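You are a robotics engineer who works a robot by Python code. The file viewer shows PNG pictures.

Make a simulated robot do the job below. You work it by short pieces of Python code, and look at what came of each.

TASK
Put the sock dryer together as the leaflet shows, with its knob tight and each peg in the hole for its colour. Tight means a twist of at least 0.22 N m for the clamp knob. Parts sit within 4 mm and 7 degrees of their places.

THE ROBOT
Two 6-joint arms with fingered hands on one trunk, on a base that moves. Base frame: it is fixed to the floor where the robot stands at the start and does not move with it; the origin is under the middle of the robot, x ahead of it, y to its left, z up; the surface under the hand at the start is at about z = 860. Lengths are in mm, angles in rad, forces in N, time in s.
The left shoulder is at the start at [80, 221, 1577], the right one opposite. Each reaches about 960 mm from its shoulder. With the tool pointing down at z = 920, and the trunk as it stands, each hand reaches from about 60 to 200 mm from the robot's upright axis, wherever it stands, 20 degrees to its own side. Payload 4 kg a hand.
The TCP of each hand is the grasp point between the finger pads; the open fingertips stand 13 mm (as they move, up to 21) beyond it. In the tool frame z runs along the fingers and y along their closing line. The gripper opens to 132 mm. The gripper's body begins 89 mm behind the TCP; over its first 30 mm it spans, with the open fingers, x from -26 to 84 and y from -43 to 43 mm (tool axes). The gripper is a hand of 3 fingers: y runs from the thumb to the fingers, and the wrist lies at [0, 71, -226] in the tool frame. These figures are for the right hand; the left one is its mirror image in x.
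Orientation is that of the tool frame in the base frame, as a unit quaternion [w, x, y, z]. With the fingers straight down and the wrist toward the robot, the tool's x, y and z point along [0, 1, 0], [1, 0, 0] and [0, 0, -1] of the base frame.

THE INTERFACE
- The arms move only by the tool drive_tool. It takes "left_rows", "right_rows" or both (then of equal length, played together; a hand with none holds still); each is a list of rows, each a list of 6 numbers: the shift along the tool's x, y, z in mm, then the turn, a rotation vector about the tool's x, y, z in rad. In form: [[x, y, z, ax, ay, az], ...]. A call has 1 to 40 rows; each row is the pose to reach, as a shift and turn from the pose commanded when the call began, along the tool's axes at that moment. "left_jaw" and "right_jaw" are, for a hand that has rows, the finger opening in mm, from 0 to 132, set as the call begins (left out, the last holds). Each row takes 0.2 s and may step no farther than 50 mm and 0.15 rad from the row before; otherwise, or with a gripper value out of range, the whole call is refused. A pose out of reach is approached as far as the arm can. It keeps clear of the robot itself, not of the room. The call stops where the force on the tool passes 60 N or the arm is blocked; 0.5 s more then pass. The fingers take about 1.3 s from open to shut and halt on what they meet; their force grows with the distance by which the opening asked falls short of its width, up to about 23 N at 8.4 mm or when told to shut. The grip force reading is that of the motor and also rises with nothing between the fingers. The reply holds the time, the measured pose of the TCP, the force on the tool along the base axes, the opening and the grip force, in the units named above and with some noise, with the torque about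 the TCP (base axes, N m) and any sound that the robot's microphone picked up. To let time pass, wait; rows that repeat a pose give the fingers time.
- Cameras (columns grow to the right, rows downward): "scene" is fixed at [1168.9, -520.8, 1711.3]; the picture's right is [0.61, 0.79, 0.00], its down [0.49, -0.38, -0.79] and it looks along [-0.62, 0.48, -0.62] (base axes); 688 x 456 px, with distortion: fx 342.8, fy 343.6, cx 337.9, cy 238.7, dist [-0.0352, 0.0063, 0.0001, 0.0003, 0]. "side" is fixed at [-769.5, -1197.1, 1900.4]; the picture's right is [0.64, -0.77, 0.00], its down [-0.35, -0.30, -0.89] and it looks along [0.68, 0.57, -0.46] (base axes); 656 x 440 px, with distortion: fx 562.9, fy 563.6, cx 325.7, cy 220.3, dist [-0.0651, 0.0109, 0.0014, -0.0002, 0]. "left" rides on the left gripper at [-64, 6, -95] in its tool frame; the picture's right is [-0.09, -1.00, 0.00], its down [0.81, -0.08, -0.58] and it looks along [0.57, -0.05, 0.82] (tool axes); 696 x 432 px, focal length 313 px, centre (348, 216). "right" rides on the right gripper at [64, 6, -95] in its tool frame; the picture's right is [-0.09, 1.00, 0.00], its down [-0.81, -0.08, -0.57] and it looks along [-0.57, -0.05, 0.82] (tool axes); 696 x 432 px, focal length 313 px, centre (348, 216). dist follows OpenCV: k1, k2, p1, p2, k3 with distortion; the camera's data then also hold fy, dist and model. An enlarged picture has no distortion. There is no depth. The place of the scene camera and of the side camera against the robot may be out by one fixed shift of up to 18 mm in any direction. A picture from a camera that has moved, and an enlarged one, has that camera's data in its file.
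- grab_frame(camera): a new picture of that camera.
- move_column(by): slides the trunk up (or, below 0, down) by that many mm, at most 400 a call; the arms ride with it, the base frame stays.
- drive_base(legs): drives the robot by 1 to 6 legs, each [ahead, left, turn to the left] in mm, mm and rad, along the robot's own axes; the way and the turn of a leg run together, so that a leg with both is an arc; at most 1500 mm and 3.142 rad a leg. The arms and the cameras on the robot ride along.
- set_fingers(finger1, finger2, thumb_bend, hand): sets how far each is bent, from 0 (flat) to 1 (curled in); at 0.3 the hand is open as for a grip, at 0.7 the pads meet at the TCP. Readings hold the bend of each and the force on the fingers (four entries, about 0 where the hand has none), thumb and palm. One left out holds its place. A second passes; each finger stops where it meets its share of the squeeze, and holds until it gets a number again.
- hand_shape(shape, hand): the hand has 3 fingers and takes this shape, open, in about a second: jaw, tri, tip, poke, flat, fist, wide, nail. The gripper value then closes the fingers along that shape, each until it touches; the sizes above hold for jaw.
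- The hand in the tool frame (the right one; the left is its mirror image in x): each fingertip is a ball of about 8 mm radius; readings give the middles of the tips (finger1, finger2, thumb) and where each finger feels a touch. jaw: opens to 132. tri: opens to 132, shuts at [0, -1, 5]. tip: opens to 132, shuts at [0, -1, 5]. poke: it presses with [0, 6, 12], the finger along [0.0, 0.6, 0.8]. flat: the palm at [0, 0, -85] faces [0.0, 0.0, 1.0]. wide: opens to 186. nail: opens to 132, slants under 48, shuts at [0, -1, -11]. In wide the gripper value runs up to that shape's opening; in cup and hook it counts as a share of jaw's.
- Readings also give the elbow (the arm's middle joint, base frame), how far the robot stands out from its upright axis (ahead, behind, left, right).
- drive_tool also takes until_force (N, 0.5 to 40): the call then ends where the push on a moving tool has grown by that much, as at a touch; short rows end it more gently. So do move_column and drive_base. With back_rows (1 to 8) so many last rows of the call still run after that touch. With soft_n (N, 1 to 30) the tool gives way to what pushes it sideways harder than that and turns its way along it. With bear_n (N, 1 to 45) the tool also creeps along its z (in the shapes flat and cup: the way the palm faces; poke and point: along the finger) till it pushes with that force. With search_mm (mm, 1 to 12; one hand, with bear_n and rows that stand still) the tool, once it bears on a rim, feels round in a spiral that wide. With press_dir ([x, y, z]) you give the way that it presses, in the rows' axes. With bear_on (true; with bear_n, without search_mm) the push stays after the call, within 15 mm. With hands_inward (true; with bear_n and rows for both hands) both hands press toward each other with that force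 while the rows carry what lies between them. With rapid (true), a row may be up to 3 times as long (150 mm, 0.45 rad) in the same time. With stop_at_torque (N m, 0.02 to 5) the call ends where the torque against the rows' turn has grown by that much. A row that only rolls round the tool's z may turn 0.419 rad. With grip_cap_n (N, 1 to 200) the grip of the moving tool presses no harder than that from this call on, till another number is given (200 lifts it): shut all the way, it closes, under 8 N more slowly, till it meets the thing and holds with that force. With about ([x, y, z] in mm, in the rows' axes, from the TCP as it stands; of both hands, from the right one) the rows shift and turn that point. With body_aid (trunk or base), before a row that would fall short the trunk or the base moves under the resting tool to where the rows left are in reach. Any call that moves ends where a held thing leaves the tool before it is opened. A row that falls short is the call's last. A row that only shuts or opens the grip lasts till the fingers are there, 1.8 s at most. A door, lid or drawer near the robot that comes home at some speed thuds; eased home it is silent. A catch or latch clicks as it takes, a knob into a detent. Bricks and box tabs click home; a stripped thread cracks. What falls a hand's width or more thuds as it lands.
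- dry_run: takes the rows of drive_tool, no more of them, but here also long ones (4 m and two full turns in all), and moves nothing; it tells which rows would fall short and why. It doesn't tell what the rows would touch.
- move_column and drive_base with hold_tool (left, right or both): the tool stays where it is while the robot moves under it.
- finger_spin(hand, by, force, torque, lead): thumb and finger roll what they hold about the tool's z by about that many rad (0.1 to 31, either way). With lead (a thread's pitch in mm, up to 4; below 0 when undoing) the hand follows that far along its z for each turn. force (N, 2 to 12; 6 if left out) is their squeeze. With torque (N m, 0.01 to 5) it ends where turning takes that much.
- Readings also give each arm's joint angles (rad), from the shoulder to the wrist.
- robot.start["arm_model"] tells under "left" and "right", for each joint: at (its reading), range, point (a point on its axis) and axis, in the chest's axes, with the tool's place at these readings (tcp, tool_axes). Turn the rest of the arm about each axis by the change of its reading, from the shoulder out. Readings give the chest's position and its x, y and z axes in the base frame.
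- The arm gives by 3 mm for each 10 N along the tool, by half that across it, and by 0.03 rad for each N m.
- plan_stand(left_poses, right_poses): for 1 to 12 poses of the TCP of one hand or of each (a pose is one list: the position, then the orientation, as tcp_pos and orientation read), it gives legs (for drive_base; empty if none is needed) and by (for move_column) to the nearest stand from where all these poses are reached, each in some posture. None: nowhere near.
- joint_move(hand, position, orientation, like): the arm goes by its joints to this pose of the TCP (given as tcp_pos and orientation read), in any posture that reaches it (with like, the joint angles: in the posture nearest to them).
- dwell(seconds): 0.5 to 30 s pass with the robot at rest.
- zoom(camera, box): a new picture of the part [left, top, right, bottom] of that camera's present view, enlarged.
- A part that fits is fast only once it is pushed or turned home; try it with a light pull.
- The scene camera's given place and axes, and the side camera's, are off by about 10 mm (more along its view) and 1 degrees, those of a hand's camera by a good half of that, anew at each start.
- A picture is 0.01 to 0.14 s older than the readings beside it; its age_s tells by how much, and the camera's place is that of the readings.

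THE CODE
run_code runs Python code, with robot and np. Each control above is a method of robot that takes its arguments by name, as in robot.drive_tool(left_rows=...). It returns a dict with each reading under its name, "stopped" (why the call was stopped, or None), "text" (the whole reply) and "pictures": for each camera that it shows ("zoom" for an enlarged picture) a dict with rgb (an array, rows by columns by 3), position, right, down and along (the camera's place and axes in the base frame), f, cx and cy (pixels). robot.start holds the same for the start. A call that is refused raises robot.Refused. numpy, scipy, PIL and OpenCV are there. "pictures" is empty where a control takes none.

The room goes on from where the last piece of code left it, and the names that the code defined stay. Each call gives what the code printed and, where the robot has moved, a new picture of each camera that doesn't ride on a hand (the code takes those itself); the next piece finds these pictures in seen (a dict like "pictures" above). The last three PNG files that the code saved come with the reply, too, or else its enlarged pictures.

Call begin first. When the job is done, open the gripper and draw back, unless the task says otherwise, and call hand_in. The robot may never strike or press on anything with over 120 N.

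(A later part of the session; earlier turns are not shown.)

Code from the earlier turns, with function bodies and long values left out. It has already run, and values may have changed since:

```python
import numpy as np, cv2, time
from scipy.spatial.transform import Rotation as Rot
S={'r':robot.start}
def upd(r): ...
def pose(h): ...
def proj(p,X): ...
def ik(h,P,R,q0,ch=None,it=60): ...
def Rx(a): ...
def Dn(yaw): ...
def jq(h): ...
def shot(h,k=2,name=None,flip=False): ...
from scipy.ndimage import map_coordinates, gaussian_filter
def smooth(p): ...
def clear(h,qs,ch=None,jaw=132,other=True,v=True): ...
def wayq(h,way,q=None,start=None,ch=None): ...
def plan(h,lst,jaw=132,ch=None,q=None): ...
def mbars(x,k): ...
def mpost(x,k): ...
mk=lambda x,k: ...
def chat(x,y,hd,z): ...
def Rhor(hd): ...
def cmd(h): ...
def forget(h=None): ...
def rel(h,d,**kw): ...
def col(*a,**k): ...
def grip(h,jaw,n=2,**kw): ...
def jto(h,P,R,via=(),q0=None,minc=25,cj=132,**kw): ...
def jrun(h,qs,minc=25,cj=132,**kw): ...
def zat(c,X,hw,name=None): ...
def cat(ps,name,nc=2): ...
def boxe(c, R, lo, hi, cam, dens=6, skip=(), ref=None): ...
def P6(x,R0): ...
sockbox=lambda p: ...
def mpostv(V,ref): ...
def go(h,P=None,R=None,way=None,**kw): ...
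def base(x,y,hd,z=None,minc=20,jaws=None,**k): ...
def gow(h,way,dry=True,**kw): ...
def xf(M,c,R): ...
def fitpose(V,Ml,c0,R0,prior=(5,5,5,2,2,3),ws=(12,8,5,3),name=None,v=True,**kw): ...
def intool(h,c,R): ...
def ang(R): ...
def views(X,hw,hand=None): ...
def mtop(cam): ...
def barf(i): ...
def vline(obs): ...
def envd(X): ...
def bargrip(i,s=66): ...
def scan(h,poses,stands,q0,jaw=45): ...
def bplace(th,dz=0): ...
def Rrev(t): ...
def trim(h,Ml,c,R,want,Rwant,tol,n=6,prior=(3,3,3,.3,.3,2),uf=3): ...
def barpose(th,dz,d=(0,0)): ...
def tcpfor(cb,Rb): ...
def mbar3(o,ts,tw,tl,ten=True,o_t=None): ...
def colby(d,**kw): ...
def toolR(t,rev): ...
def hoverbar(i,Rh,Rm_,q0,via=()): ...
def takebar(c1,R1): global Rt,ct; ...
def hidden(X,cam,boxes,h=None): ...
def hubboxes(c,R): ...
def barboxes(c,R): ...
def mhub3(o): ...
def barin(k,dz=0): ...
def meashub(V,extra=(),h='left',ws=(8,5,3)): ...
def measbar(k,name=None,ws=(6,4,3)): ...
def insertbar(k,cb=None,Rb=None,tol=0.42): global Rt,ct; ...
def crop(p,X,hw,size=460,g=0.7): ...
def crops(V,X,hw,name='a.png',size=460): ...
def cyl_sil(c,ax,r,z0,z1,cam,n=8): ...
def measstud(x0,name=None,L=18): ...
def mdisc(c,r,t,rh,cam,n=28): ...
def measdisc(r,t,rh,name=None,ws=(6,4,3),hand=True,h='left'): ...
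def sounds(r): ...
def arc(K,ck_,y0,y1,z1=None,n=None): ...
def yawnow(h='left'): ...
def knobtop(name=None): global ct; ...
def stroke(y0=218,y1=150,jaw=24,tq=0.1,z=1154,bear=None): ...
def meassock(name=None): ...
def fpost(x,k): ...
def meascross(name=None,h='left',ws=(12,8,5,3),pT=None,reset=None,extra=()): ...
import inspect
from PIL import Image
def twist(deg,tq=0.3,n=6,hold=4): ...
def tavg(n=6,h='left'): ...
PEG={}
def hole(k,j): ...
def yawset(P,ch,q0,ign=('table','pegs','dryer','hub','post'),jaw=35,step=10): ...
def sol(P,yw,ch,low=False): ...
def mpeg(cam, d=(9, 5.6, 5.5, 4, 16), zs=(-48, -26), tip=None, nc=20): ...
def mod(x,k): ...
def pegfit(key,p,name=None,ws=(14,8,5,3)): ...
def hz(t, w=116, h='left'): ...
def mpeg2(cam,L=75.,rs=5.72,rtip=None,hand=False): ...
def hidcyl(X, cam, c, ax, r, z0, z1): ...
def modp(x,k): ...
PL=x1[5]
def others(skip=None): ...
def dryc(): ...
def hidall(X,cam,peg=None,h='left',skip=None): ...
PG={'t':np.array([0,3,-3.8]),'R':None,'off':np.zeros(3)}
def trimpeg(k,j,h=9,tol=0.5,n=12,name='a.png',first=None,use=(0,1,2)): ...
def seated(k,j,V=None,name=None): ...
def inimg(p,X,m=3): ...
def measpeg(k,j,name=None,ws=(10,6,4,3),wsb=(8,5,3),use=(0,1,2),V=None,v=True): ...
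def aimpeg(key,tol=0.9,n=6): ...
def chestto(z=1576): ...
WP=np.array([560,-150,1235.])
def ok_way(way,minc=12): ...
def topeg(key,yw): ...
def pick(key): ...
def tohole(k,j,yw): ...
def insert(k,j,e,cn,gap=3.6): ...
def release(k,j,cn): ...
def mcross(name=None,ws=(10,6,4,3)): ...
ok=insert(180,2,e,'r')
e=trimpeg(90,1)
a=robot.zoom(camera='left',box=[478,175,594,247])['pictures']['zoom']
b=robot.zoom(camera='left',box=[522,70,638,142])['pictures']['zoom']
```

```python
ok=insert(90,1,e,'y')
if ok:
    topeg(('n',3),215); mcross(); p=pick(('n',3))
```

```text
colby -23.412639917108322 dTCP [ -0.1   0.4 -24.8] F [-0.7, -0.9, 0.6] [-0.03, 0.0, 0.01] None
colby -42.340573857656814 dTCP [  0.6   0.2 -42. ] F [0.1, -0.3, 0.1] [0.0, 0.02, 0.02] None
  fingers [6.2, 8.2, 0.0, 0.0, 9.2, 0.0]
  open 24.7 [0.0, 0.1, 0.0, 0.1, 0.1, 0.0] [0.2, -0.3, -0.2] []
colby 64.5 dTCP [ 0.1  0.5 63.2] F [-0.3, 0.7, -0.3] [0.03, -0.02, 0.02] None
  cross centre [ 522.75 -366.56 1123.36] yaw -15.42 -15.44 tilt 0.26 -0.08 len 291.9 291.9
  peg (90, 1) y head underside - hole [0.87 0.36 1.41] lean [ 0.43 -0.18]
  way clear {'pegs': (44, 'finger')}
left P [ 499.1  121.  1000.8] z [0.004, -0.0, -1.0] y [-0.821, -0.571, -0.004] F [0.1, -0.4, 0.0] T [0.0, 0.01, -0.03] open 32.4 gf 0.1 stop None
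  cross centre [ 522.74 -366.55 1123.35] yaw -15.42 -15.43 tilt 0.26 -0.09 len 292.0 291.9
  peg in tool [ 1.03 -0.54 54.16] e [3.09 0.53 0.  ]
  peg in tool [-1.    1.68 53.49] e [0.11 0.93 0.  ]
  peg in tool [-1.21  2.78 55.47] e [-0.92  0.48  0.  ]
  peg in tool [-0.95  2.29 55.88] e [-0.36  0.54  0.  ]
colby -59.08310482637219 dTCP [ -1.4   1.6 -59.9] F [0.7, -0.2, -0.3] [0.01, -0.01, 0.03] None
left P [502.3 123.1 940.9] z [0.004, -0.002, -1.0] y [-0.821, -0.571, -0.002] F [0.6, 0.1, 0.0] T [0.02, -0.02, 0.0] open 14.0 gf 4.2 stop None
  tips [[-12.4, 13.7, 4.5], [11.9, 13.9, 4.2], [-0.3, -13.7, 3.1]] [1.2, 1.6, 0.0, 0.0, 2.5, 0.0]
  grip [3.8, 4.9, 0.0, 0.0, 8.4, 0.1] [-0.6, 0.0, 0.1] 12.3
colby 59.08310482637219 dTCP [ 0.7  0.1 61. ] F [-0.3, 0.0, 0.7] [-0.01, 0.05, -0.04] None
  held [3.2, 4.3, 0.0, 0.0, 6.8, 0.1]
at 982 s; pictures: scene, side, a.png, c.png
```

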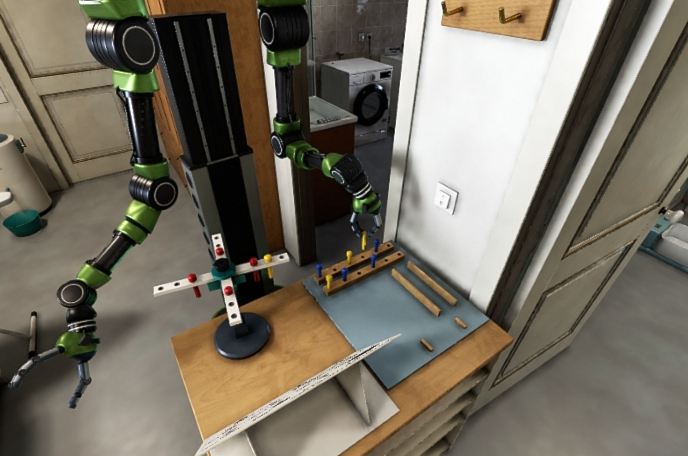

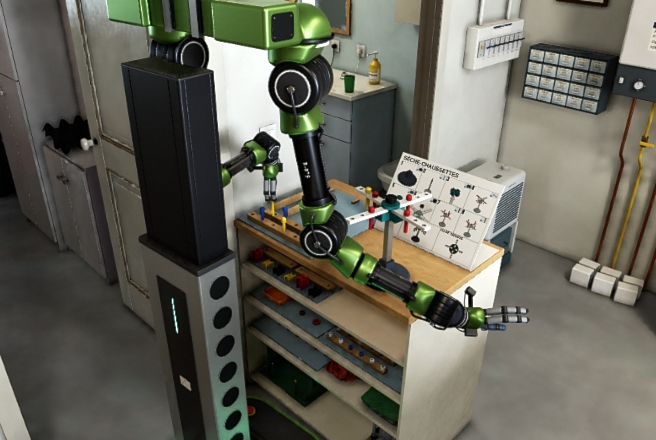

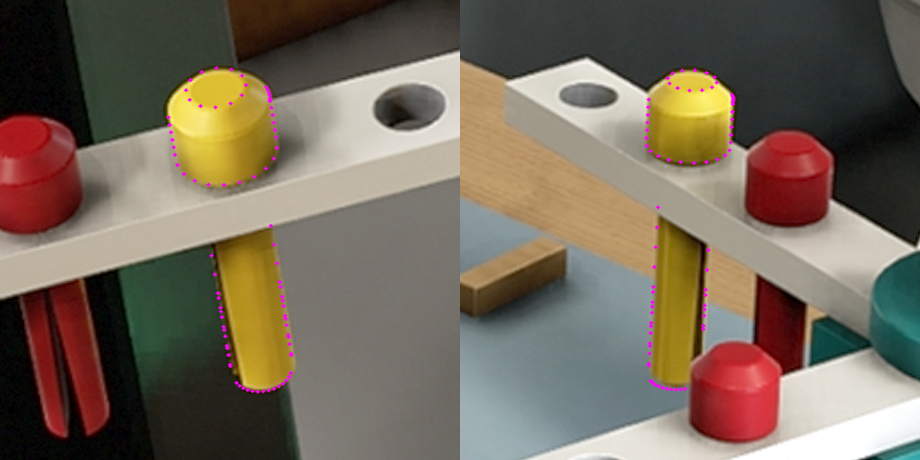

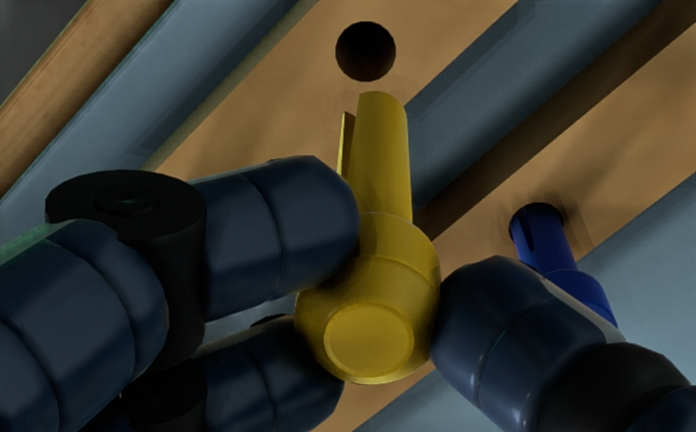

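```python
P,Rm=pose('left'); c=P+Rm@[0,3,-3.8]
a=zat('scene',c-[0,0,20],20)
r=upd(robot.dwell(seconds=2)); print(r['left_finger forces'],r['left_fingertips'],r.get('left_touch'))
r=grip('left',4.4,5); print(r.get('left_touch'))
r=upd(robot.dwell(seconds=2)); print(r['left_finger forces'],r['left_fingertips'],r.get('left_touch'))
b=zat('scene',c-[0,0,20],20); cat([a,b,p,hz([0,2,30],116)],'b.png')
```

```text
[3.2, 4.2, 0.1, 0.0, 6.9, 0.0] [[-11.8, 12.6, 5.3], [11.5, 12.8, 5.4], [-0.6, -13.8, 3.7]] [[-6.9, 9.0, 5.0], [6.5, 8.7, 5.0], [-0.3, -7.7, 2.9]]
left P [ 502.8  123.3 1002.1] z [0.004, -0.002, -1.0] y [-0.821, -0.571, -0.002] F [-0.6, 1.0, -0.2] T [0.02, -0.01, 0.0] open 11.2 gf 13.6 stop None
  tips [[-11.4, 12.7, 4.4], [12.2, 12.2, 3.8], [-0.1, -13.3, 3.6]] [5.8, 6.9, 0.0, 0.0, 12.4, 0.0]
[[-6.4, 8.8, 5.5], [8.1, 8.0, 4.2], [0.3, -6.6, 3.5]]
[5.8, 7.0, 0.1, 0.1, 11.9, 0.0] [[-11.4, 12.7, 4.4], [12.2, 12.2, 3.8], [-0.1, -13.3, 3.6]] [[-6.5, 8.5, 4.2], [7.5, 7.4, 3.8], [-0.2, -7.0, 3.0]]
at 987 s; pictures: scene, side, b.png
```

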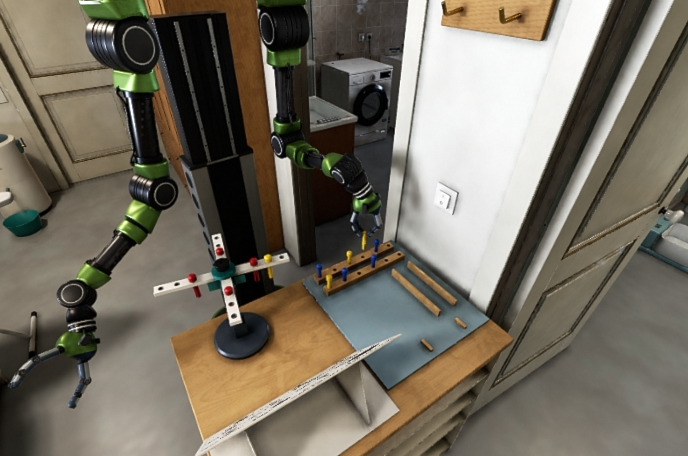

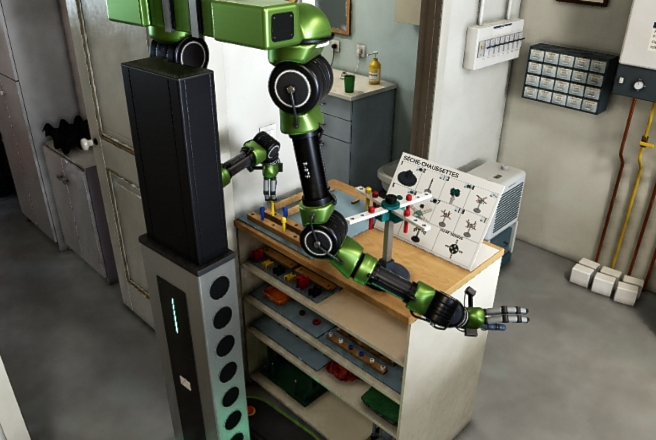

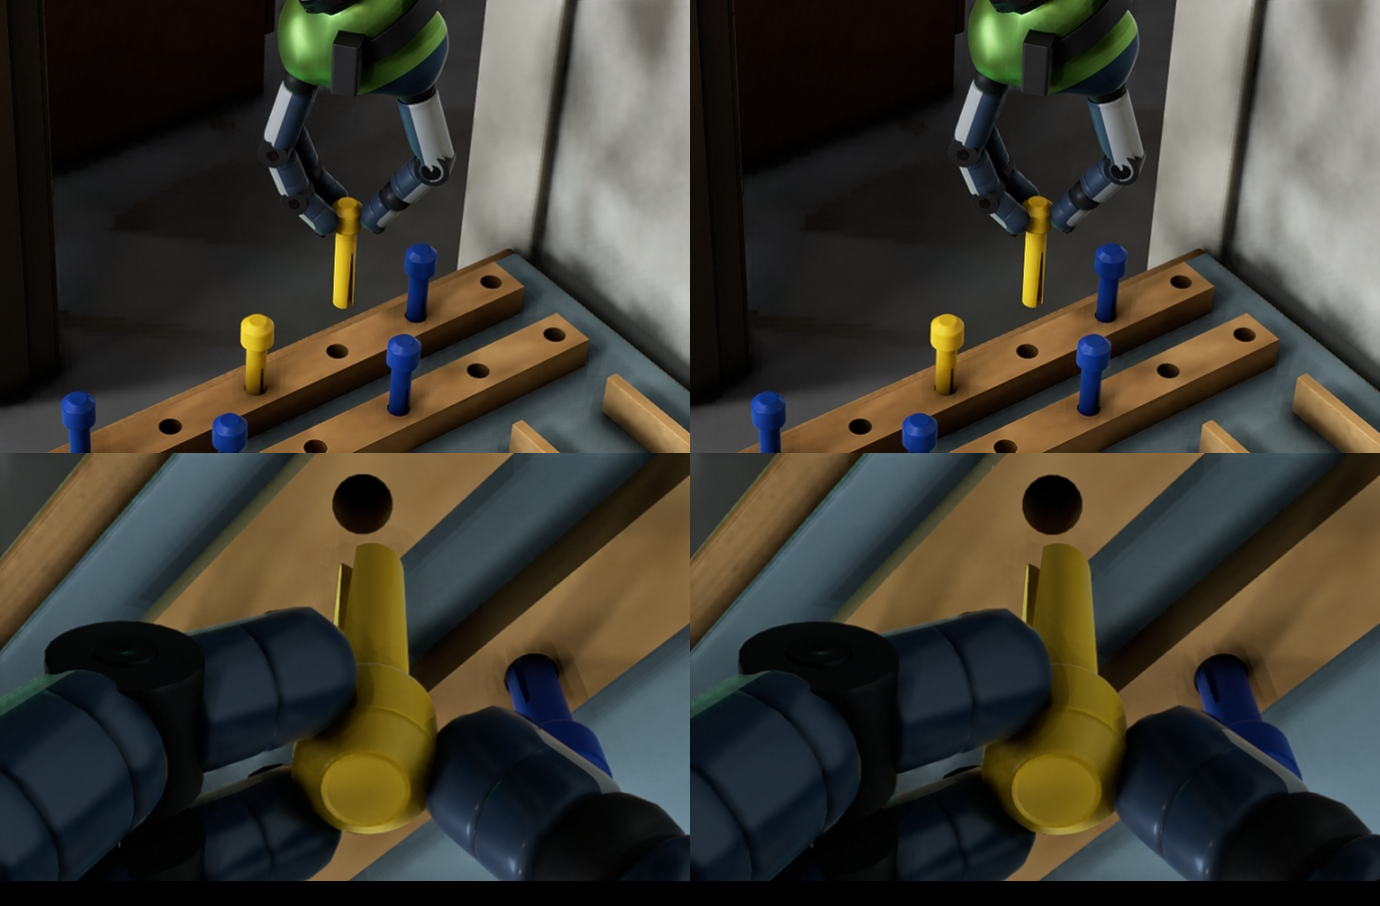

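```python
def trimpeg(k,j,h=10,tol=0.48,n=14,name='a.png',use=(0,1,2)):
    for it in range(n+1):
        e,Rp=measpeg(k,j,name,use=use); dis=2*np.hypot(*(e-PG['ef'])[:2])
        if dis>0.8:
            e,Rp=measpeg(k,j,name,use=use,ws=(4,3),wsb=(4,3),V=PG['V']); dis=2*np.hypot(*(e-PG['ef'])[:2])
        lean=np.degrees(np.hypot(*Rp[:2,2]))
        good=np.hypot(*e[:2])<tol and lean<1.7 and abs(e[2]-h)<4 and dis<0.9
        if good or it==n: break
        Pc,Rc=cmd('left')
        rv=np.cross(Rp[:,2],[0,0,1.])*(0.75 if lean>1.4 else 0); dR=Rot.from_rotvec(rv).as_matrix()
        tip=Pc+Rc@(PG['t']-PG['R'][:,2]*PL)
        g=0.85 if np.hypot(*e[:2])>2.2 else 0.6
        d=np.r_[-g*e[:2],(h-e[2])*0.8 if abs(e[2]-h)>3 else 0]
        r=go('left',tip+d+dR@(Pc-tip),dR@Rc,step=4,astep=0.03,hold=1,v=False,until_force=2.5,touch=True)
        if r['stopped']: print('STOP',r['stopped']); return None
    return e if good else None
def pick(key):
    t=aimpeg(key); d=pose('left')[0][2]-939.3; r=colby(-d,until_force=3); assert not r['stopped']
    r=grip('left',11.5,4); j2=7.5 if r['left_opening']>14.5 else 6.0
    r=upd(robot.drive_tool(left_rows=[[0]*6]*4,left_jaw=j2)); print('  grip',r['left_finger forces'],r['left_wrist_force'],r['left_opening'])
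    assert min(r['left_finger forces'][i] for i in (0,1,4))>2.5
    r=colby(min(d,1580-S['r']['chest position'][2]),until_force=6); assert not r['stopped']; print('  held',r['left_finger forces'])
    P,Rm=pose('left'); PG.update(t=np.array([0,3,-3.8]),R=Rm.T@Rx(0),off=np.array([-1.5,0,1.5]))
    p=hz([0,2,30],116); Image.fromarray(p['rgb']).save('c.png'); return p
tohole(270,1,170)
e=trimpeg(270,1); print(e)
```

```text
way clear {}
left P [ 500.8 -475.1 1205.9] z [-0.001, 0.002, -1.0] y [-0.985, 0.17, 0.002] F [-0.3, 0.7, -0.5] T [-0.01, -0.04, 0.01] open 11.1 gf 12.8 stop None
  held [6.5, 7.1, 0.0, 0.1, 11.4, 0.0]
  tip-hole [ 3.6  -2.08 12.69] (fixed only [ 2.68 -2.31 12.11] ) lean [-0.7   0.08] off [-1.57 -0.05  1.16] n [(51, 91), (53, 108), (40, 32)]
  tip-hole [ 3.6  -2.08 12.69] (fixed only [ 2.66 -2.35 12.03] ) lean [-0.7   0.07] off [-1.57 -0.06  1.16] n [(51, 91), (53, 108), (40, 32)]
  tip-hole [ 1.03 -0.23 13.36] (fixed only [ 0.07 -0.41 12.51] ) lean [-0.59  0.24] off [-0.24 -0.5   1.54] n [(51, 100), (53, 107), (39, 31)]
  tip-hole [ 1.01 -0.22 13.37] (fixed only [ 0.05 -0.41 12.49] ) lean [-0.54  0.22] off [-0.2  -0.51  1.55] n [(51, 100), (53, 107), (39, 31)]
  tip-hole [ 1.2   0.49 12.4 ] (fixed only [ 0.07  0.25 11.62] ) lean [-0.5   0.15] off [0.14 0.33 1.55] n [(51, 95), (53, 106), (40, 31)]
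  tip-hole [ 1.2   0.49 12.4 ] (fixed only [ 0.07  0.25 11.62] ) lean [-0.5   0.15] off [0.14 0.33 1.55] n [(51, 95), (53, 106), (40, 31)]
  tip-hole [ 1.    0.46 11.4 ] (fixed only [-0.06  0.34 10.69] ) lean [-0.49  0.21] off [-0.03 -0.92  2.06] n [(51, 94), (53, 106), (39, 30)]
  tip-hole [-0.32  0.32 11.33] (fixed only [-0.05  0.35 10.84] ) lean [0.07 0.6 ] off [-0.51 -0.6   2.  ] n [(51, 94), (53, 106), (36, 28)]
[-0.19  0.34 11.08]
at 995 s; pictures: scene, side, a.png
```

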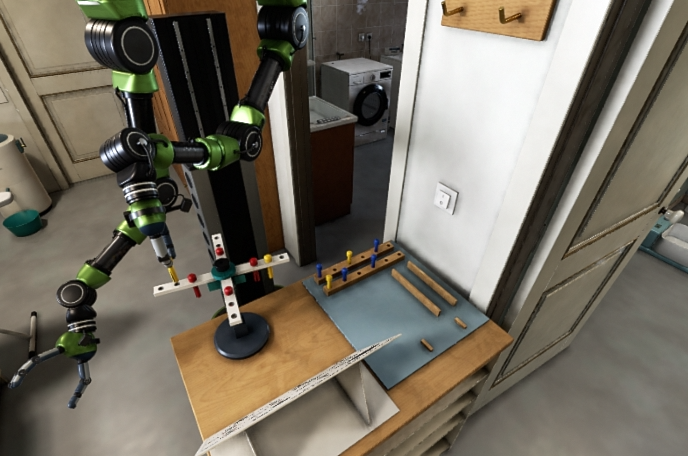

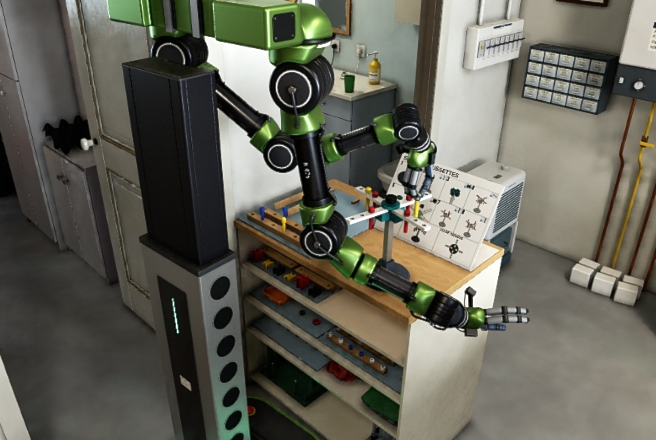

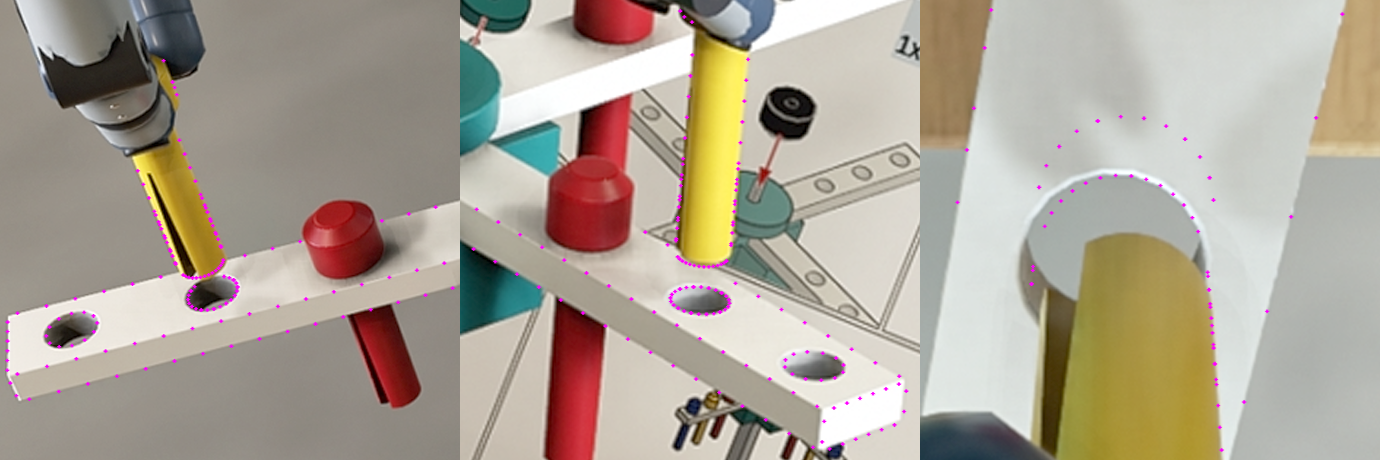

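```python
def escore(p,M,w=3):
    uv=proj(p,M[:,:3]); tn=proj(p,M[:,:3]+0.1*M[:,3:])-uv; tn/=np.linalg.norm(tn,axis=1)[:,None]; nn=np.c_[-tn[:,1],tn[:,0]]
    im=smooth(p); s=np.arange(-w-1,w+1.01,1.0); pts=uv[:,None]+nn[:,None]*s[None,:,None]-0.5
    pr=np.stack([map_coordinates(im[...,c],[pts[...,1],pts[...,0]],order=1,mode='nearest') for c in range(3)],-1)
    g=np.linalg.norm(pr[:,2:]-pr[:,:-2],axis=-1).max(1); return np.minimum(g,15).mean()
src=inspect.getsource(measpeg)
src=src.replace("""        M,B=vis(hd[0],c1,R1,cb1,Rb1,o)
        o=o-efit(hd,lambda x,_: np.vstack([xf(M,c1+x-o,R1),xf(B,cb1+x-o,Rb1)]),[0,0,0],ws=(24,14,8),prior=(2,2,1),v=False)""",
"""        M,B=vis(hd[0],c1,R1,cb1,Rb1,o); best=None
        Mt=M[M[:,2]<-PL+0.5]; Ms_=M[M[:,2]>=-PL+0.5]; ih=np.abs(np.linalg.norm(B[:,:2]-[36*j,0],axis=1)-6.4)<0.1
        for dx in np.arange(-7,7.1,0.7):
            for dy in np.arange(-4.2,4.3,0.7):
                x=Rm@[dx,dy,0]; sc=sum(escore(hd[0],xf(m,cc+x-o,RR),4) for m,cc,RR in ((Mt,c1,R1),(Ms_,c1,R1),(B[ih],cb1,Rb1),(B[~ih],cb1,Rb1)) if len(m))
                if best is None or sc>best[0]: best=(sc,x)
        o=o-best[1]; M,B=vis(hd[0],c1,R1,cb1,Rb1,o)
        o=o-efit(hd,lambda x,_: np.vstack([xf(M,c1+x-o,R1),xf(B,cb1+x-o,Rb1)]),[0,0,0],ws=(10,8),prior=(2,2,1),v=False)""")
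src=src.replace("ws=(5,3,2),prior=(2,2,1,2,2,2,2,1,.3,.3,1,2,2,2)","ws=(6,4,3,2),prior=(2,2,1,2,2,2,2,1,.3,.3,1,2,2,2)").replace("'off',PG['off'],","'off',PG['off'],'o',x[11:14],")
SRC_MP=src; exec(src)
e,Rp=measpeg(270,1,'a.png'); print(e)
```

```text
tip-hole [ 1.02  0.39 11.22] (fixed only [ 0.14  0.39 10.59] ) lean [-0.5   0.41] off [-0.07 -0.81  1.84] o [-1.17  0.97  0.44] n [(51, 94), (53, 106), (40, 30)]
[ 0.58  0.39 10.9 ]
at 995 s; pictures: a.png
```

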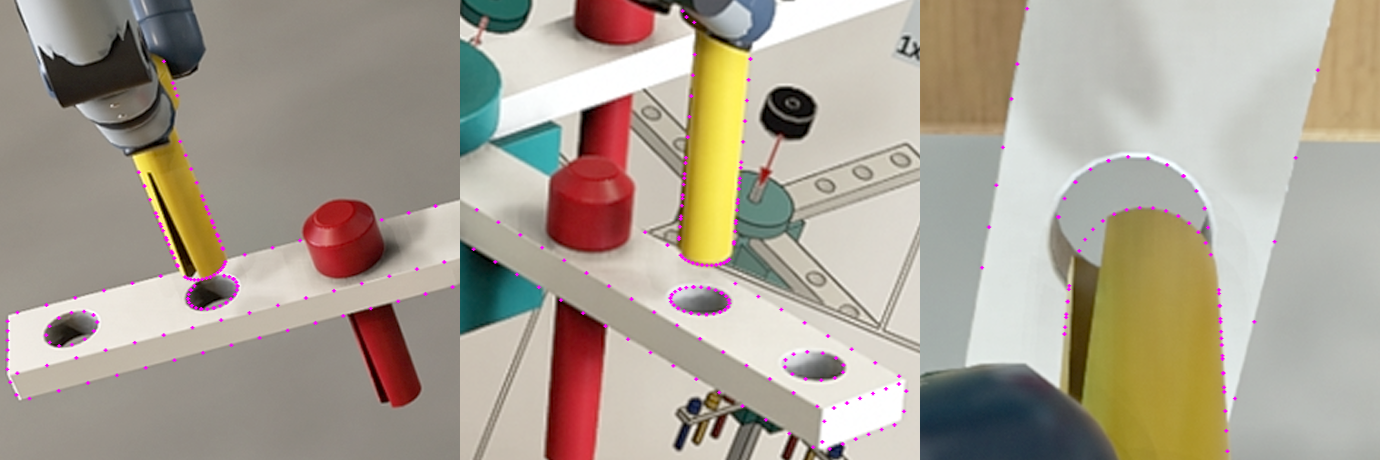

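```python
exec(SRC_MP.replace("return ((e+ef)/2 if len(fx)==2 else e),R","PG['ej']=e; return (0.75*e+0.25*ef if len(fx)==2 else e),R"))
def trimpeg(k,j,h=10,tol=0.48,n=14,name='a.png',use=(0,1,2)):
    for it in range(n+1):
        e,Rp=measpeg(k,j,name,use=use); dis=np.hypot(*(PG['ej']-PG['ef'])[:2])
        lean=np.degrees(np.hypot(*Rp[:2,2]))
        good=np.hypot(*e[:2])<tol and lean<1.7 and abs(e[2]-h)<4 and dis<1.3
        if good or it==n: break
        Pc,Rc=cmd('left')
        rv=np.cross(Rp[:,2],[0,0,1.])*(0.75 if lean>1.4 else 0); dR=Rot.from_rotvec(rv).as_matrix()
        tip=Pc+Rc@(PG['t']-PG['R'][:,2]*PL)
        g=0.85 if np.hypot(*e[:2])>2.2 else 0.6
        d=np.r_[-g*e[:2],(h-e[2])*0.8 if abs(e[2]-h)>3 else 0]
        r=go('left',tip+d+dR@(Pc-tip),dR@Rc,step=4,astep=0.03,hold=1,v=False,until_force=2.5,touch=True)
        if r['stopped']: print('STOP',r['stopped']); return None
    return e if good else None
e=trimpeg(270,1,name='b.png'); print(e)
if e is not None: ok=insert(270,1,e,'y')
```

```text
tip-hole [ 1.01  0.47 11.41] (fixed only [-0.07  0.36 10.75] ) lean [-0.46  0.19] off [ 0.01 -0.94  2.07] o [-1.13  1.17  0.81] n [(51, 94), (53, 106), (39, 30)]
  tip-hole [ 0.64  0.22 11.03] (fixed only [-0.48  0.24 10.47] ) lean [-0.49  0.33] off [-0.01 -0.8   1.79] o [-1.12  1.21  1.04] n [(51, 95), (53, 106), (39, 30)]
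[ 0.36  0.22 10.89]
colby -22.892407259106847 dTCP [ -0.6   0.2 -21.1] F [-0.8, -0.2, 0.2] [-0.01, 0.03, 0.02] None
colby -42.340573857656814 dTCP [  1.1  -0.7 -42.1] F [-0.4, -0.5, -1.1] [0.0, 0.0, -0.01] None
  fingers [6.1, 7.4, 0.0, 0.1, 11.2, 0.0]
  open 25.1 [0.0, 0.0, 0.0, 0.0, 0.0, 0.0] [0.5, -0.5, 0.5] []
colby 67.20000000000005 dTCP [-1.5 -0.8 64.5] F [0.4, -0.2, 0.4] [-0.01, 0.03, 0.0] None
  cross centre [ 522.71 -366.63 1123.37] yaw -15.43 -15.45 tilt 0.27 -0.06 len 292.0 291.7
  peg (270, 1) y head underside - hole [0.54 0.3  1.32] lean [0.39 0.21]
at 1008 s; pictures: scene, side, b.png, a.png
```

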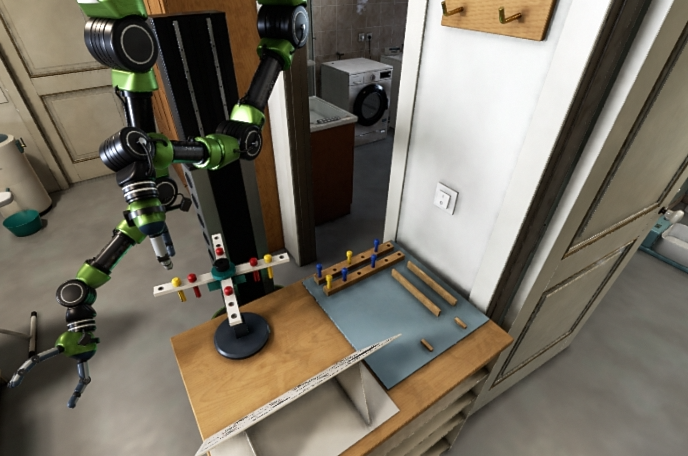

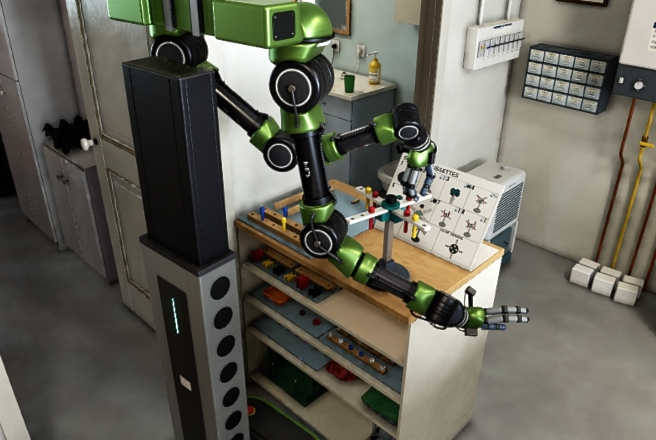

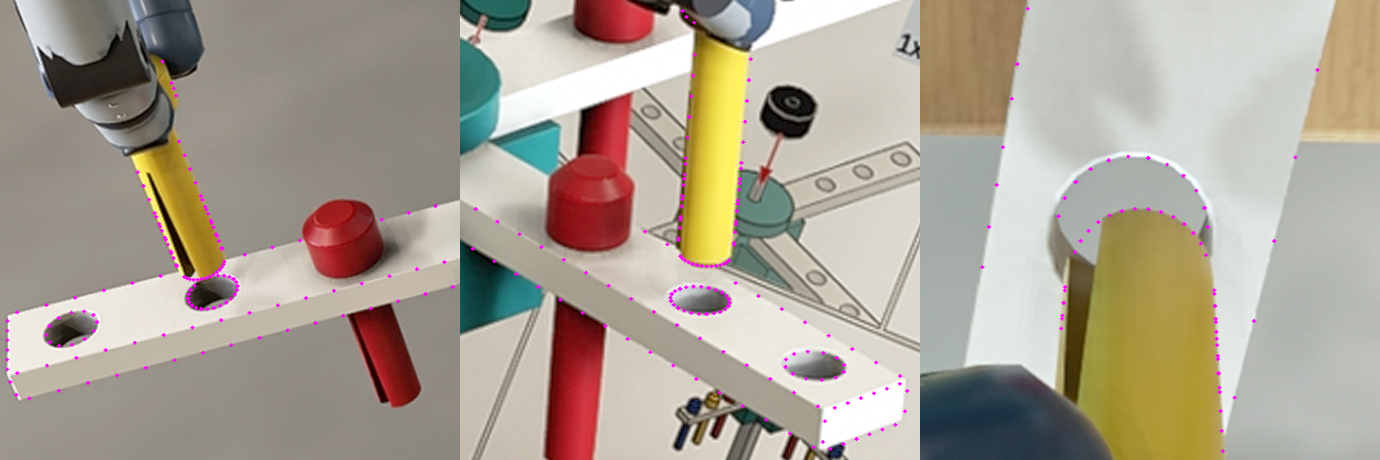

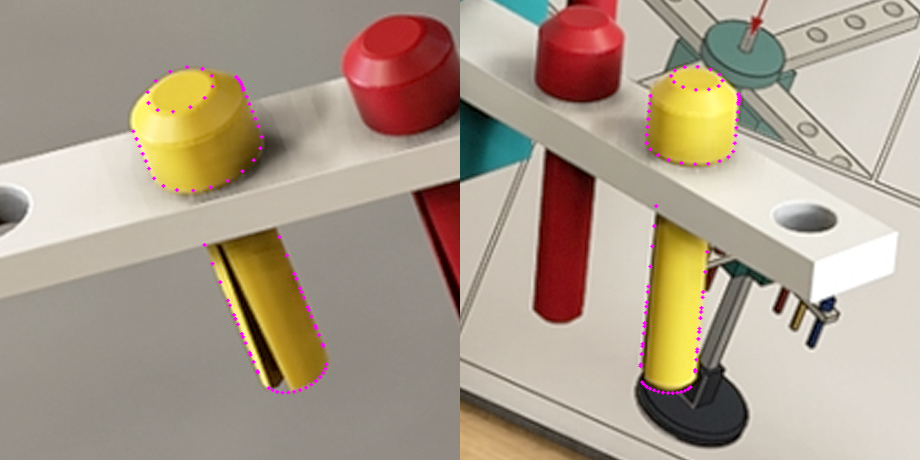

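```python
PF=np.array([520,-20,1130.])
def flip(low):
    P,Rm=pose('left'); y0=yawnow()%360; ya=190 if low else 85; yb=85 if low else 190
    way=[(np.r_[P[:2],1225],Dn(y0)),(WP-[0,0,10],Dn(np.clip(y0,165,195) if y0>135 else np.clip(y0,70,100))),(PF,Dn(ya))]
    ok_way(way); go('left',way=way,jaw=32)
    b=sol(PF,yb,None,low); print(jq('left'),b)
    jto('left',PF,Dn(yb),q0=b[0],minc=40,cj=35); print(jq('left'))
flip(True)
```

```text
way clear {}
left P [ 518.7  -22.9 1128.8] z [-0.0, 0.003, -1.0] y [-0.984, -0.176, -0.0] F [-1.1, -0.6, -0.1] T [0.02, -0.01, 0.01] open 32.7 gf 0.0 stop None
[-0.35 -0.04  0.    2.19 -0.34 -1.53 -2.7 ] (array([-0.07,  0.12,  0.  ,  2.01,  0.79, -2.  ,  1.95]), np.float64(0.0078469548681257))
  clear {'dryer': (59, 'finger')}
left P [ 599.2 -124.8 1188. ] z [0.55, -0.7, -0.456] y [0.098, -0.488, 0.868] F [1.1, 0.6, 0.4] T [0.01, -0.02, 0.0] open 32.7 gf 0.1 stop None
left P [ 578.9  -24.3 1136.4] z [0.404, 0.003, -0.915] y [0.424, 0.885, 0.191] F [-0.4, -0.1, -0.4] T [0.03, 0.02, -0.01] open 32.7 gf 0.1 stop None
left P [ 520.   -19.8 1132.2] z [0.002, -0.002, -1.0] y [0.088, 0.996, -0.002] F [-0.3, -0.3, 0.6] T [-0.03, 0.01, -0.01] open 32.7 gf 0.0 stop None
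[-0.07  0.1   0.    2.03  0.79 -2.    1.94]
at 1023 s; pictures: scene, side
```

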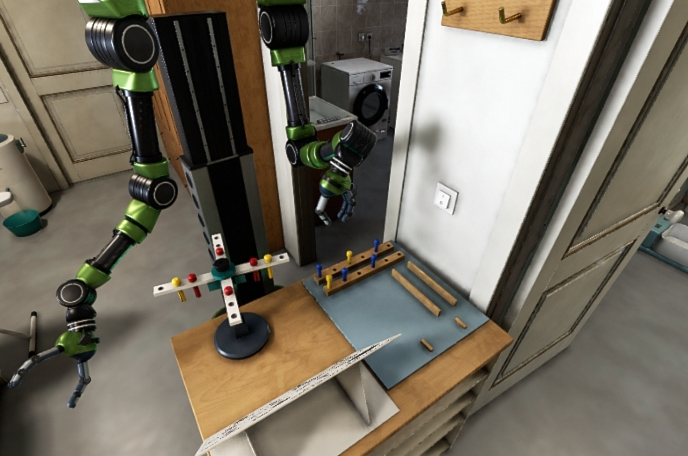

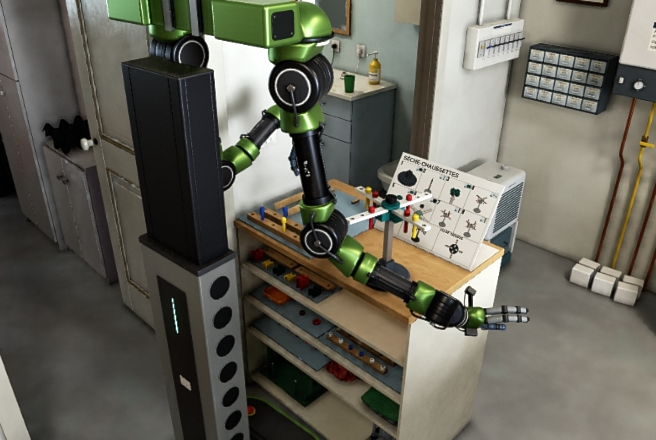

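```python
for nm,P in (('n2',PEG['n',2][1]+[0,0,57]),('f0',PEG['f',0][1]+[0,0,57]),('n0',PEG['n',0][1]+[0,0,57]),('mid',np.array([530,0,1130.])),('WP',WP),('h180',hole(180,1)+[0,0,112]),('h180o',hole(180,0)+[0,0,112]),('h0',hole(0,1)+[0,0,112]),('h0o',hole(0,0)+[0,0,112])):
    s=nm
    for yw in (75,90,105,120):
        q,e_,mg=ik('left',P,Dn(yw),jq('left')); s+='  %d: %.2f'%(yw,mg if e_<2e-3 else -1)
    print(s)
```

```text
n2  75: 0.04  90: 0.20  105: 0.36  120: 0.53
f0  75: 0.25  90: 0.41  105: 0.57  120: 0.71
n0  75: 0.24  90: 0.41  105: 0.57  120: 0.65
mid  75: -1.00  90: 0.03  105: 0.17  120: 0.31
WP  75: -1.00  90: 0.04  105: 0.14  120: 0.22
h180  75: 0.15  90: 0.23  105: 0.12  120: -1.00
h180o  75: 0.14  90: 0.21  105: 0.08  120: -1.00
h0  75: 0.41  90: 0.50  105: 0.40  120: 0.14
h0o  75: 0.51  90: 0.59  105: 0.46  120: 0.18
at 1023 s; pictures: none, as the robot has not moved
```

```python
s1=inspect.getsource(topeg).replace("np.clip(y0,70,100)","105").replace("if P[1]<-160 or P[2]>1150:","if P[1]<-160 or P[2]>1160:"); exec(s1)
s2=inspect.getsource(tohole).replace("np.clip(yw,70,100)","105"); exec(s2)
topeg(('n',2),110); mcross(); p=pick(('n',2))
tohole(180,1,85)
e=trimpeg(180,1,name='b.png'); print(e)
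```

```text
way clear {'pegs': (44, 'finger')}
left P [ 495.2   60.4 1001. ] z [-0.003, 0.006, -1.0] y [-0.344, 0.939, 0.006] F [-0.3, -0.3, -1.3] T [-0.03, 0.02, 0.05] open 32.7 gf 0.0 stop None
  cross centre [ 522.69 -366.62 1123.36] yaw -15.42 -15.44 tilt 0.26 -0.07 len 291.9 291.7
  peg in tool [ 0.55  0.54 58.17] e [-0.19 -1.95  0.  ]
  peg in tool [ 0.58  1.5  59.98] e [-0.55 -1.05  0.  ]
  peg in tool [-1.29  1.23 58.07] e [ 1.3  -0.67  0.  ]
  peg in tool [-1.08  1.31 56.71] e [ 1.08 -0.66  0.  ]
  peg in tool [-0.89  1.52 56.3 ] e [ 0.82 -0.53  0.  ]
colby -59.80000000000007 dTCP [  2.4  -1.  -59.4] F [-0.2, -0.1, 0.6] [-0.01, 0.04, 0.0] None
left P [498.   57.6 939.4] z [-0.003, 0.006, -1.0] y [-0.343, 0.939, 0.006] F [-1.8, 0.3, -0.4] T [-0.03, -0.02, -0.03] open 13.3 gf 4.8 stop None
  tips [[-12.6, 12.7, 5.4], [11.2, 12.8, 5.4], [-0.3, -15.2, 3.2]] [2.3, 1.9, 0.1, 0.0, 3.2, 0.0]
  grip [9.5, 9.2, 0.0, 0.0, 16.9, 0.1] [-0.3, 0.3, -0.5] 14.2
colby 59.80000000000007 dTCP [-1.3 -0.9 60.2] F [-0.1, -1.1, -0.3] [0.01, 0.02, 0.01] None
  held [10.5, 10.0, 0.0, 0.0, 18.7, 0.0]
  way clear {}
left P [ 419.5 -337.8 1206.9] z [-0.0, -0.006, -1.0] y [0.088, 0.996, -0.006] F [0.1, 0.3, 0.1] T [-0.01, 0.03, 0.0] open 13.5 gf 20.0 stop None
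  held [12.8, 12.2, 0.0, 0.0, 17.3, 0.0]
  tip-hole [ 5.38 -1.58 14.02] (fixed only [ 5.15 -1.8  14.11] ) lean [-1.27  2.56] off [ 0.66 -0.75  0.91] o [-2.49 -0.06 -2.76] n [(64, 73), (66, 109), (40, 20)]
  tip-hole [-1.32 -2.   10.35] (fixed only [-0.76 -1.29 10.34] ) lean [-0.08  1.33] off [-1.2  -0.07  0.82] o [-2.06 -0.36 -1.65] n [(64, 79), (67, 107), (40, 31)]
  tip-hole [-0.61 -0.91 10.77] (fixed only [-0.85 -0.87 10.82] ) lean [-0.64  1.01] off [-1.2   0.5   1.31] o [-2.61 -0.16 -2.35] n [(64, 80), (66, 107), (40, 31)]
  tip-hole [-1.8   0.21 11.25] (fixed only [-1.73 -0.06 11.06] ) lean [0.8 0.8] off [-1.24 -1.03  2.34] o [-1.47  0.72 -1.68] n [(64, 77), (67, 107), (38, 34)]
  tip-hole [-1.68  0.11 11.33] (fixed only [-1.65  0.07 10.99] ) lean [0.79 1.08] off [-1.22 -0.63  2.45] o [-1.77  0.85 -2.2 ] n [(64, 77), (67, 107), (37, 34)]
  tip-hole [-0.21 -0.23 10.93] (fixed only [-0.09 -0.32 10.73] ) lean [0.72 1.11] off [-1.84 -1.58  1.3 ] o [-1.83  0.72  0.39] n [(64, 75), (67, 107), (38, 28)]
[-0.18 -0.25 10.88]
at 1049 s; pictures: scene, side, c.png, b.png
```

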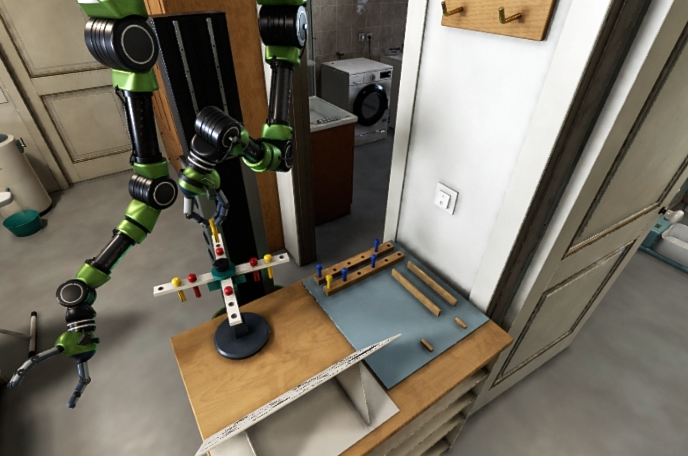

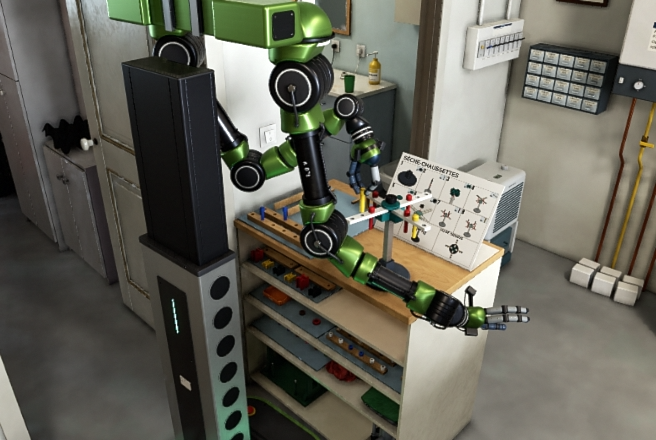

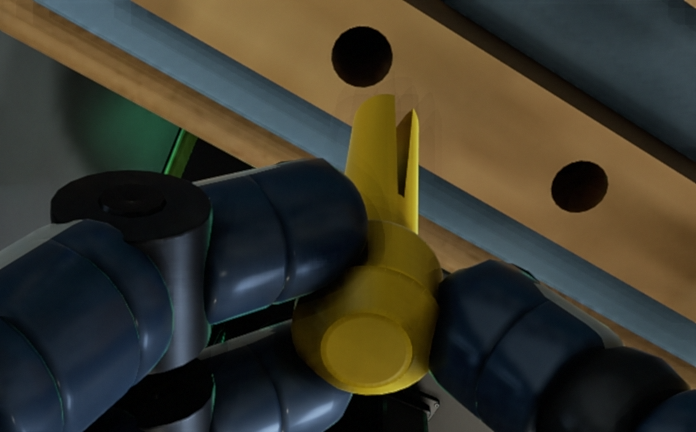

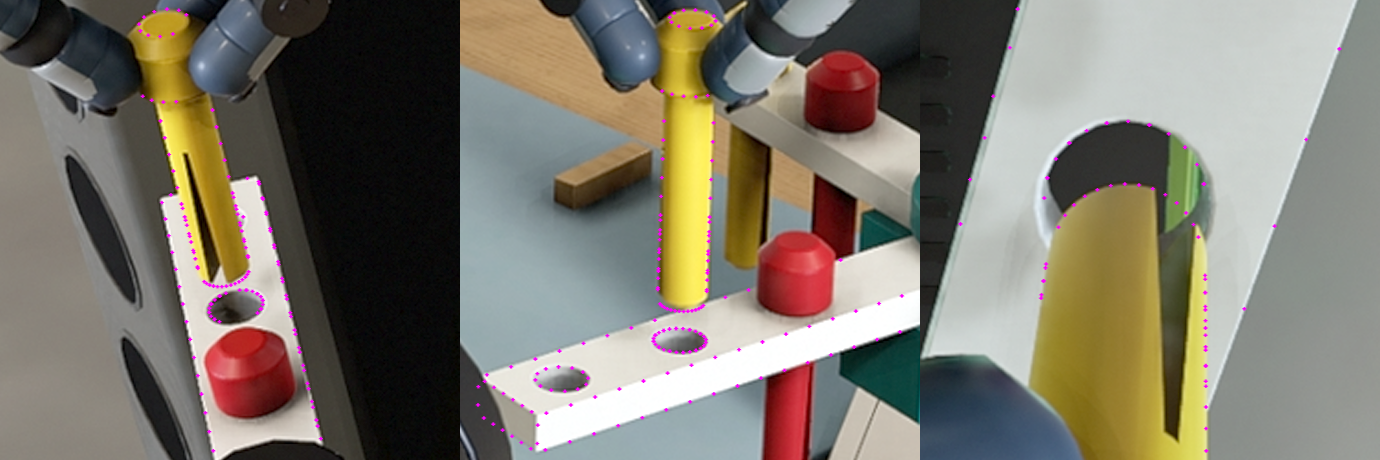

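```python
ok=insert(180,1,e,'y')
if ok:
    topeg(('f',0),105); mcross(); p=pick(('f',0))
    tohole(0,1,78)
    e=trimpeg(0,1,name='b.png'); print(e)
```

```text
colby -22.884301911418106 dTCP [ -1.8  -1.  -22.7] F [0.2, 0.0, 0.3] [0.03, 0.01, 0.0] None
colby -42.340573857656814 dTCP [  0.1  -0.7 -42.7] F [0.7, -0.4, -0.7] [-0.01, 0.01, -0.01] None
  fingers [12.6, 10.9, 0.1, 0.0, 16.0, 0.1]
  open 23.3 [0.0, 0.0, 0.0, 0.0, 0.0, 0.1] [-0.2, -0.2, 0.5] []
colby 65.5 dTCP [-0.2  1.3 66. ] F [-0.2, 0.6, -0.2] [-0.01, 0.02, 0.03] None
  cross centre [ 522.62 -366.6  1123.37] yaw -15.53 -15.56 tilt 0.27 -0.05 len 291.9 291.6
  peg (180, 1) y head underside - hole [0.37 0.26 1.15] lean [-1.92 -1.31]
  way clear {'pegs': (44, 'finger')}
left P [551.8 -67.7 999.3] z [-0.007, 0.007, -1.0] y [-0.258, 0.966, 0.009] F [0.3, -0.6, -0.3] T [0.02, 0.03, -0.01] open 31.5 gf 0.0 stop None
  cross centre [ 522.6  -366.59 1123.37] yaw -15.52 -15.53 tilt 0.27 -0.06 len 291.9 291.7
  peg in tool [ 4.4   5.22 56.54] e [-5.29  1.61  0.  ]
  peg in tool [-0.28  0.77 57.78] e [ 0.38 -1.49  0.  ]
  peg in tool [-3.    0.79 57.36] e [ 3.   -0.77  0.  ]
  peg in tool [ 0.76  0.41 54.53] e [-0.53 -2.1   0.  ]
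  peg in tool [ 0.92  3.88 55.73] e [-1.59  1.21  0.  ]
  peg in tool [-0.03  3.91 55.49] e [-0.68  1.49  0.  ]
  peg in tool [-3.18  0.44 58.25] e [ 3.26 -1.06  0.  ]
colby -61.80000000000007 dTCP [  2.   -0.9 -61.3] F [-0.5, -0.3, 0.3] [0.01, 0.0, 0.02] None
left P [542.8 -65.1 939.7] z [-0.007, 0.007, -1.0] y [-0.258, 0.966, 0.009] F [0.4, -0.4, 0.2] T [0.05, -0.02, 0.0] open 12.1 gf 2.9 stop None
  tips [[-12.0, 13.6, 5.1], [11.8, 11.9, 4.9], [0.1, -14.5, 3.9]] [2.7, 0.5, 0.1, 0.1, 2.6, 0.1]
  grip [8.5, 4.1, 0.0, 0.1, 11.8, 0.0] [0.4, 1.4, 0.2] 13.2
colby 61.80000000000007 dTCP [ 0.8 -2.1 61.3] F [-0.2, -0.2, 0.2] [0.01, 0.0, 0.0] None
  held [8.0, 3.2, 0.0, 0.1, 10.4, 0.0]
  way clear {}
left P [ 629.2 -397.9 1209.1] z [0.003, -0.008, -1.0] y [0.207, 0.978, -0.008] F [-0.3, 0.9, -0.5] T [-0.01, -0.03, 0.01] open 11.3 gf 10.7 stop None
  held [8.3, 3.0, 0.1, 0.0, 8.9, 0.0]
  tip-hole [ 2.32 -2.08 15.73] (fixed only [ 2.11 -2.04 15.37] ) lean [-1.49  1.5 ] off [-1.01 -1.27  1.53] o [-1.84 -1.38 -0.18] n [(63, 89), (64, 100), (41, 25)]
  tip-hole [ 5.31  5.59 11.07] (fixed only [ 3.91  4.72 11.19] ) lean [-4.14 -1.98] off [ 0.18 -1.65  2.47] o [ 2.12 -2.    0.15] n [(64, 85), (64, 100), (47, 28)]
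  tip-hole [-4.36 -3.17 11.  ] (fixed only [-6.24 -3.92 10.71] ) lean [3.15 1.42] off [ 0.5  -1.7   1.62] o [-2.29 -0.33 -0.46] n [(65, 88), (65, 97), (40, 34)]
  tip-hole [-0.29 -0.69 11.2 ] (fixed only [-0.72 -0.7  10.92] ) lean [0.72 0.44] off [-0.81 -0.25  1.54] o [-2.13 -0.36  0.81] n [(62, 86), (65, 98), (40, 29)]
  tip-hole [-0.15  0.44 11.45] (fixed only [-0.25  0.15 10.78] ) lean [0.6  0.34] off [-0.21 -1.34  2.22] o [-1.5   0.42  1.49] n [(62, 86), (64, 98), (41, 28)]
[-0.18  0.37 11.29]
at 1089 s; pictures: scene, side, a.png, c.png, b.png
```

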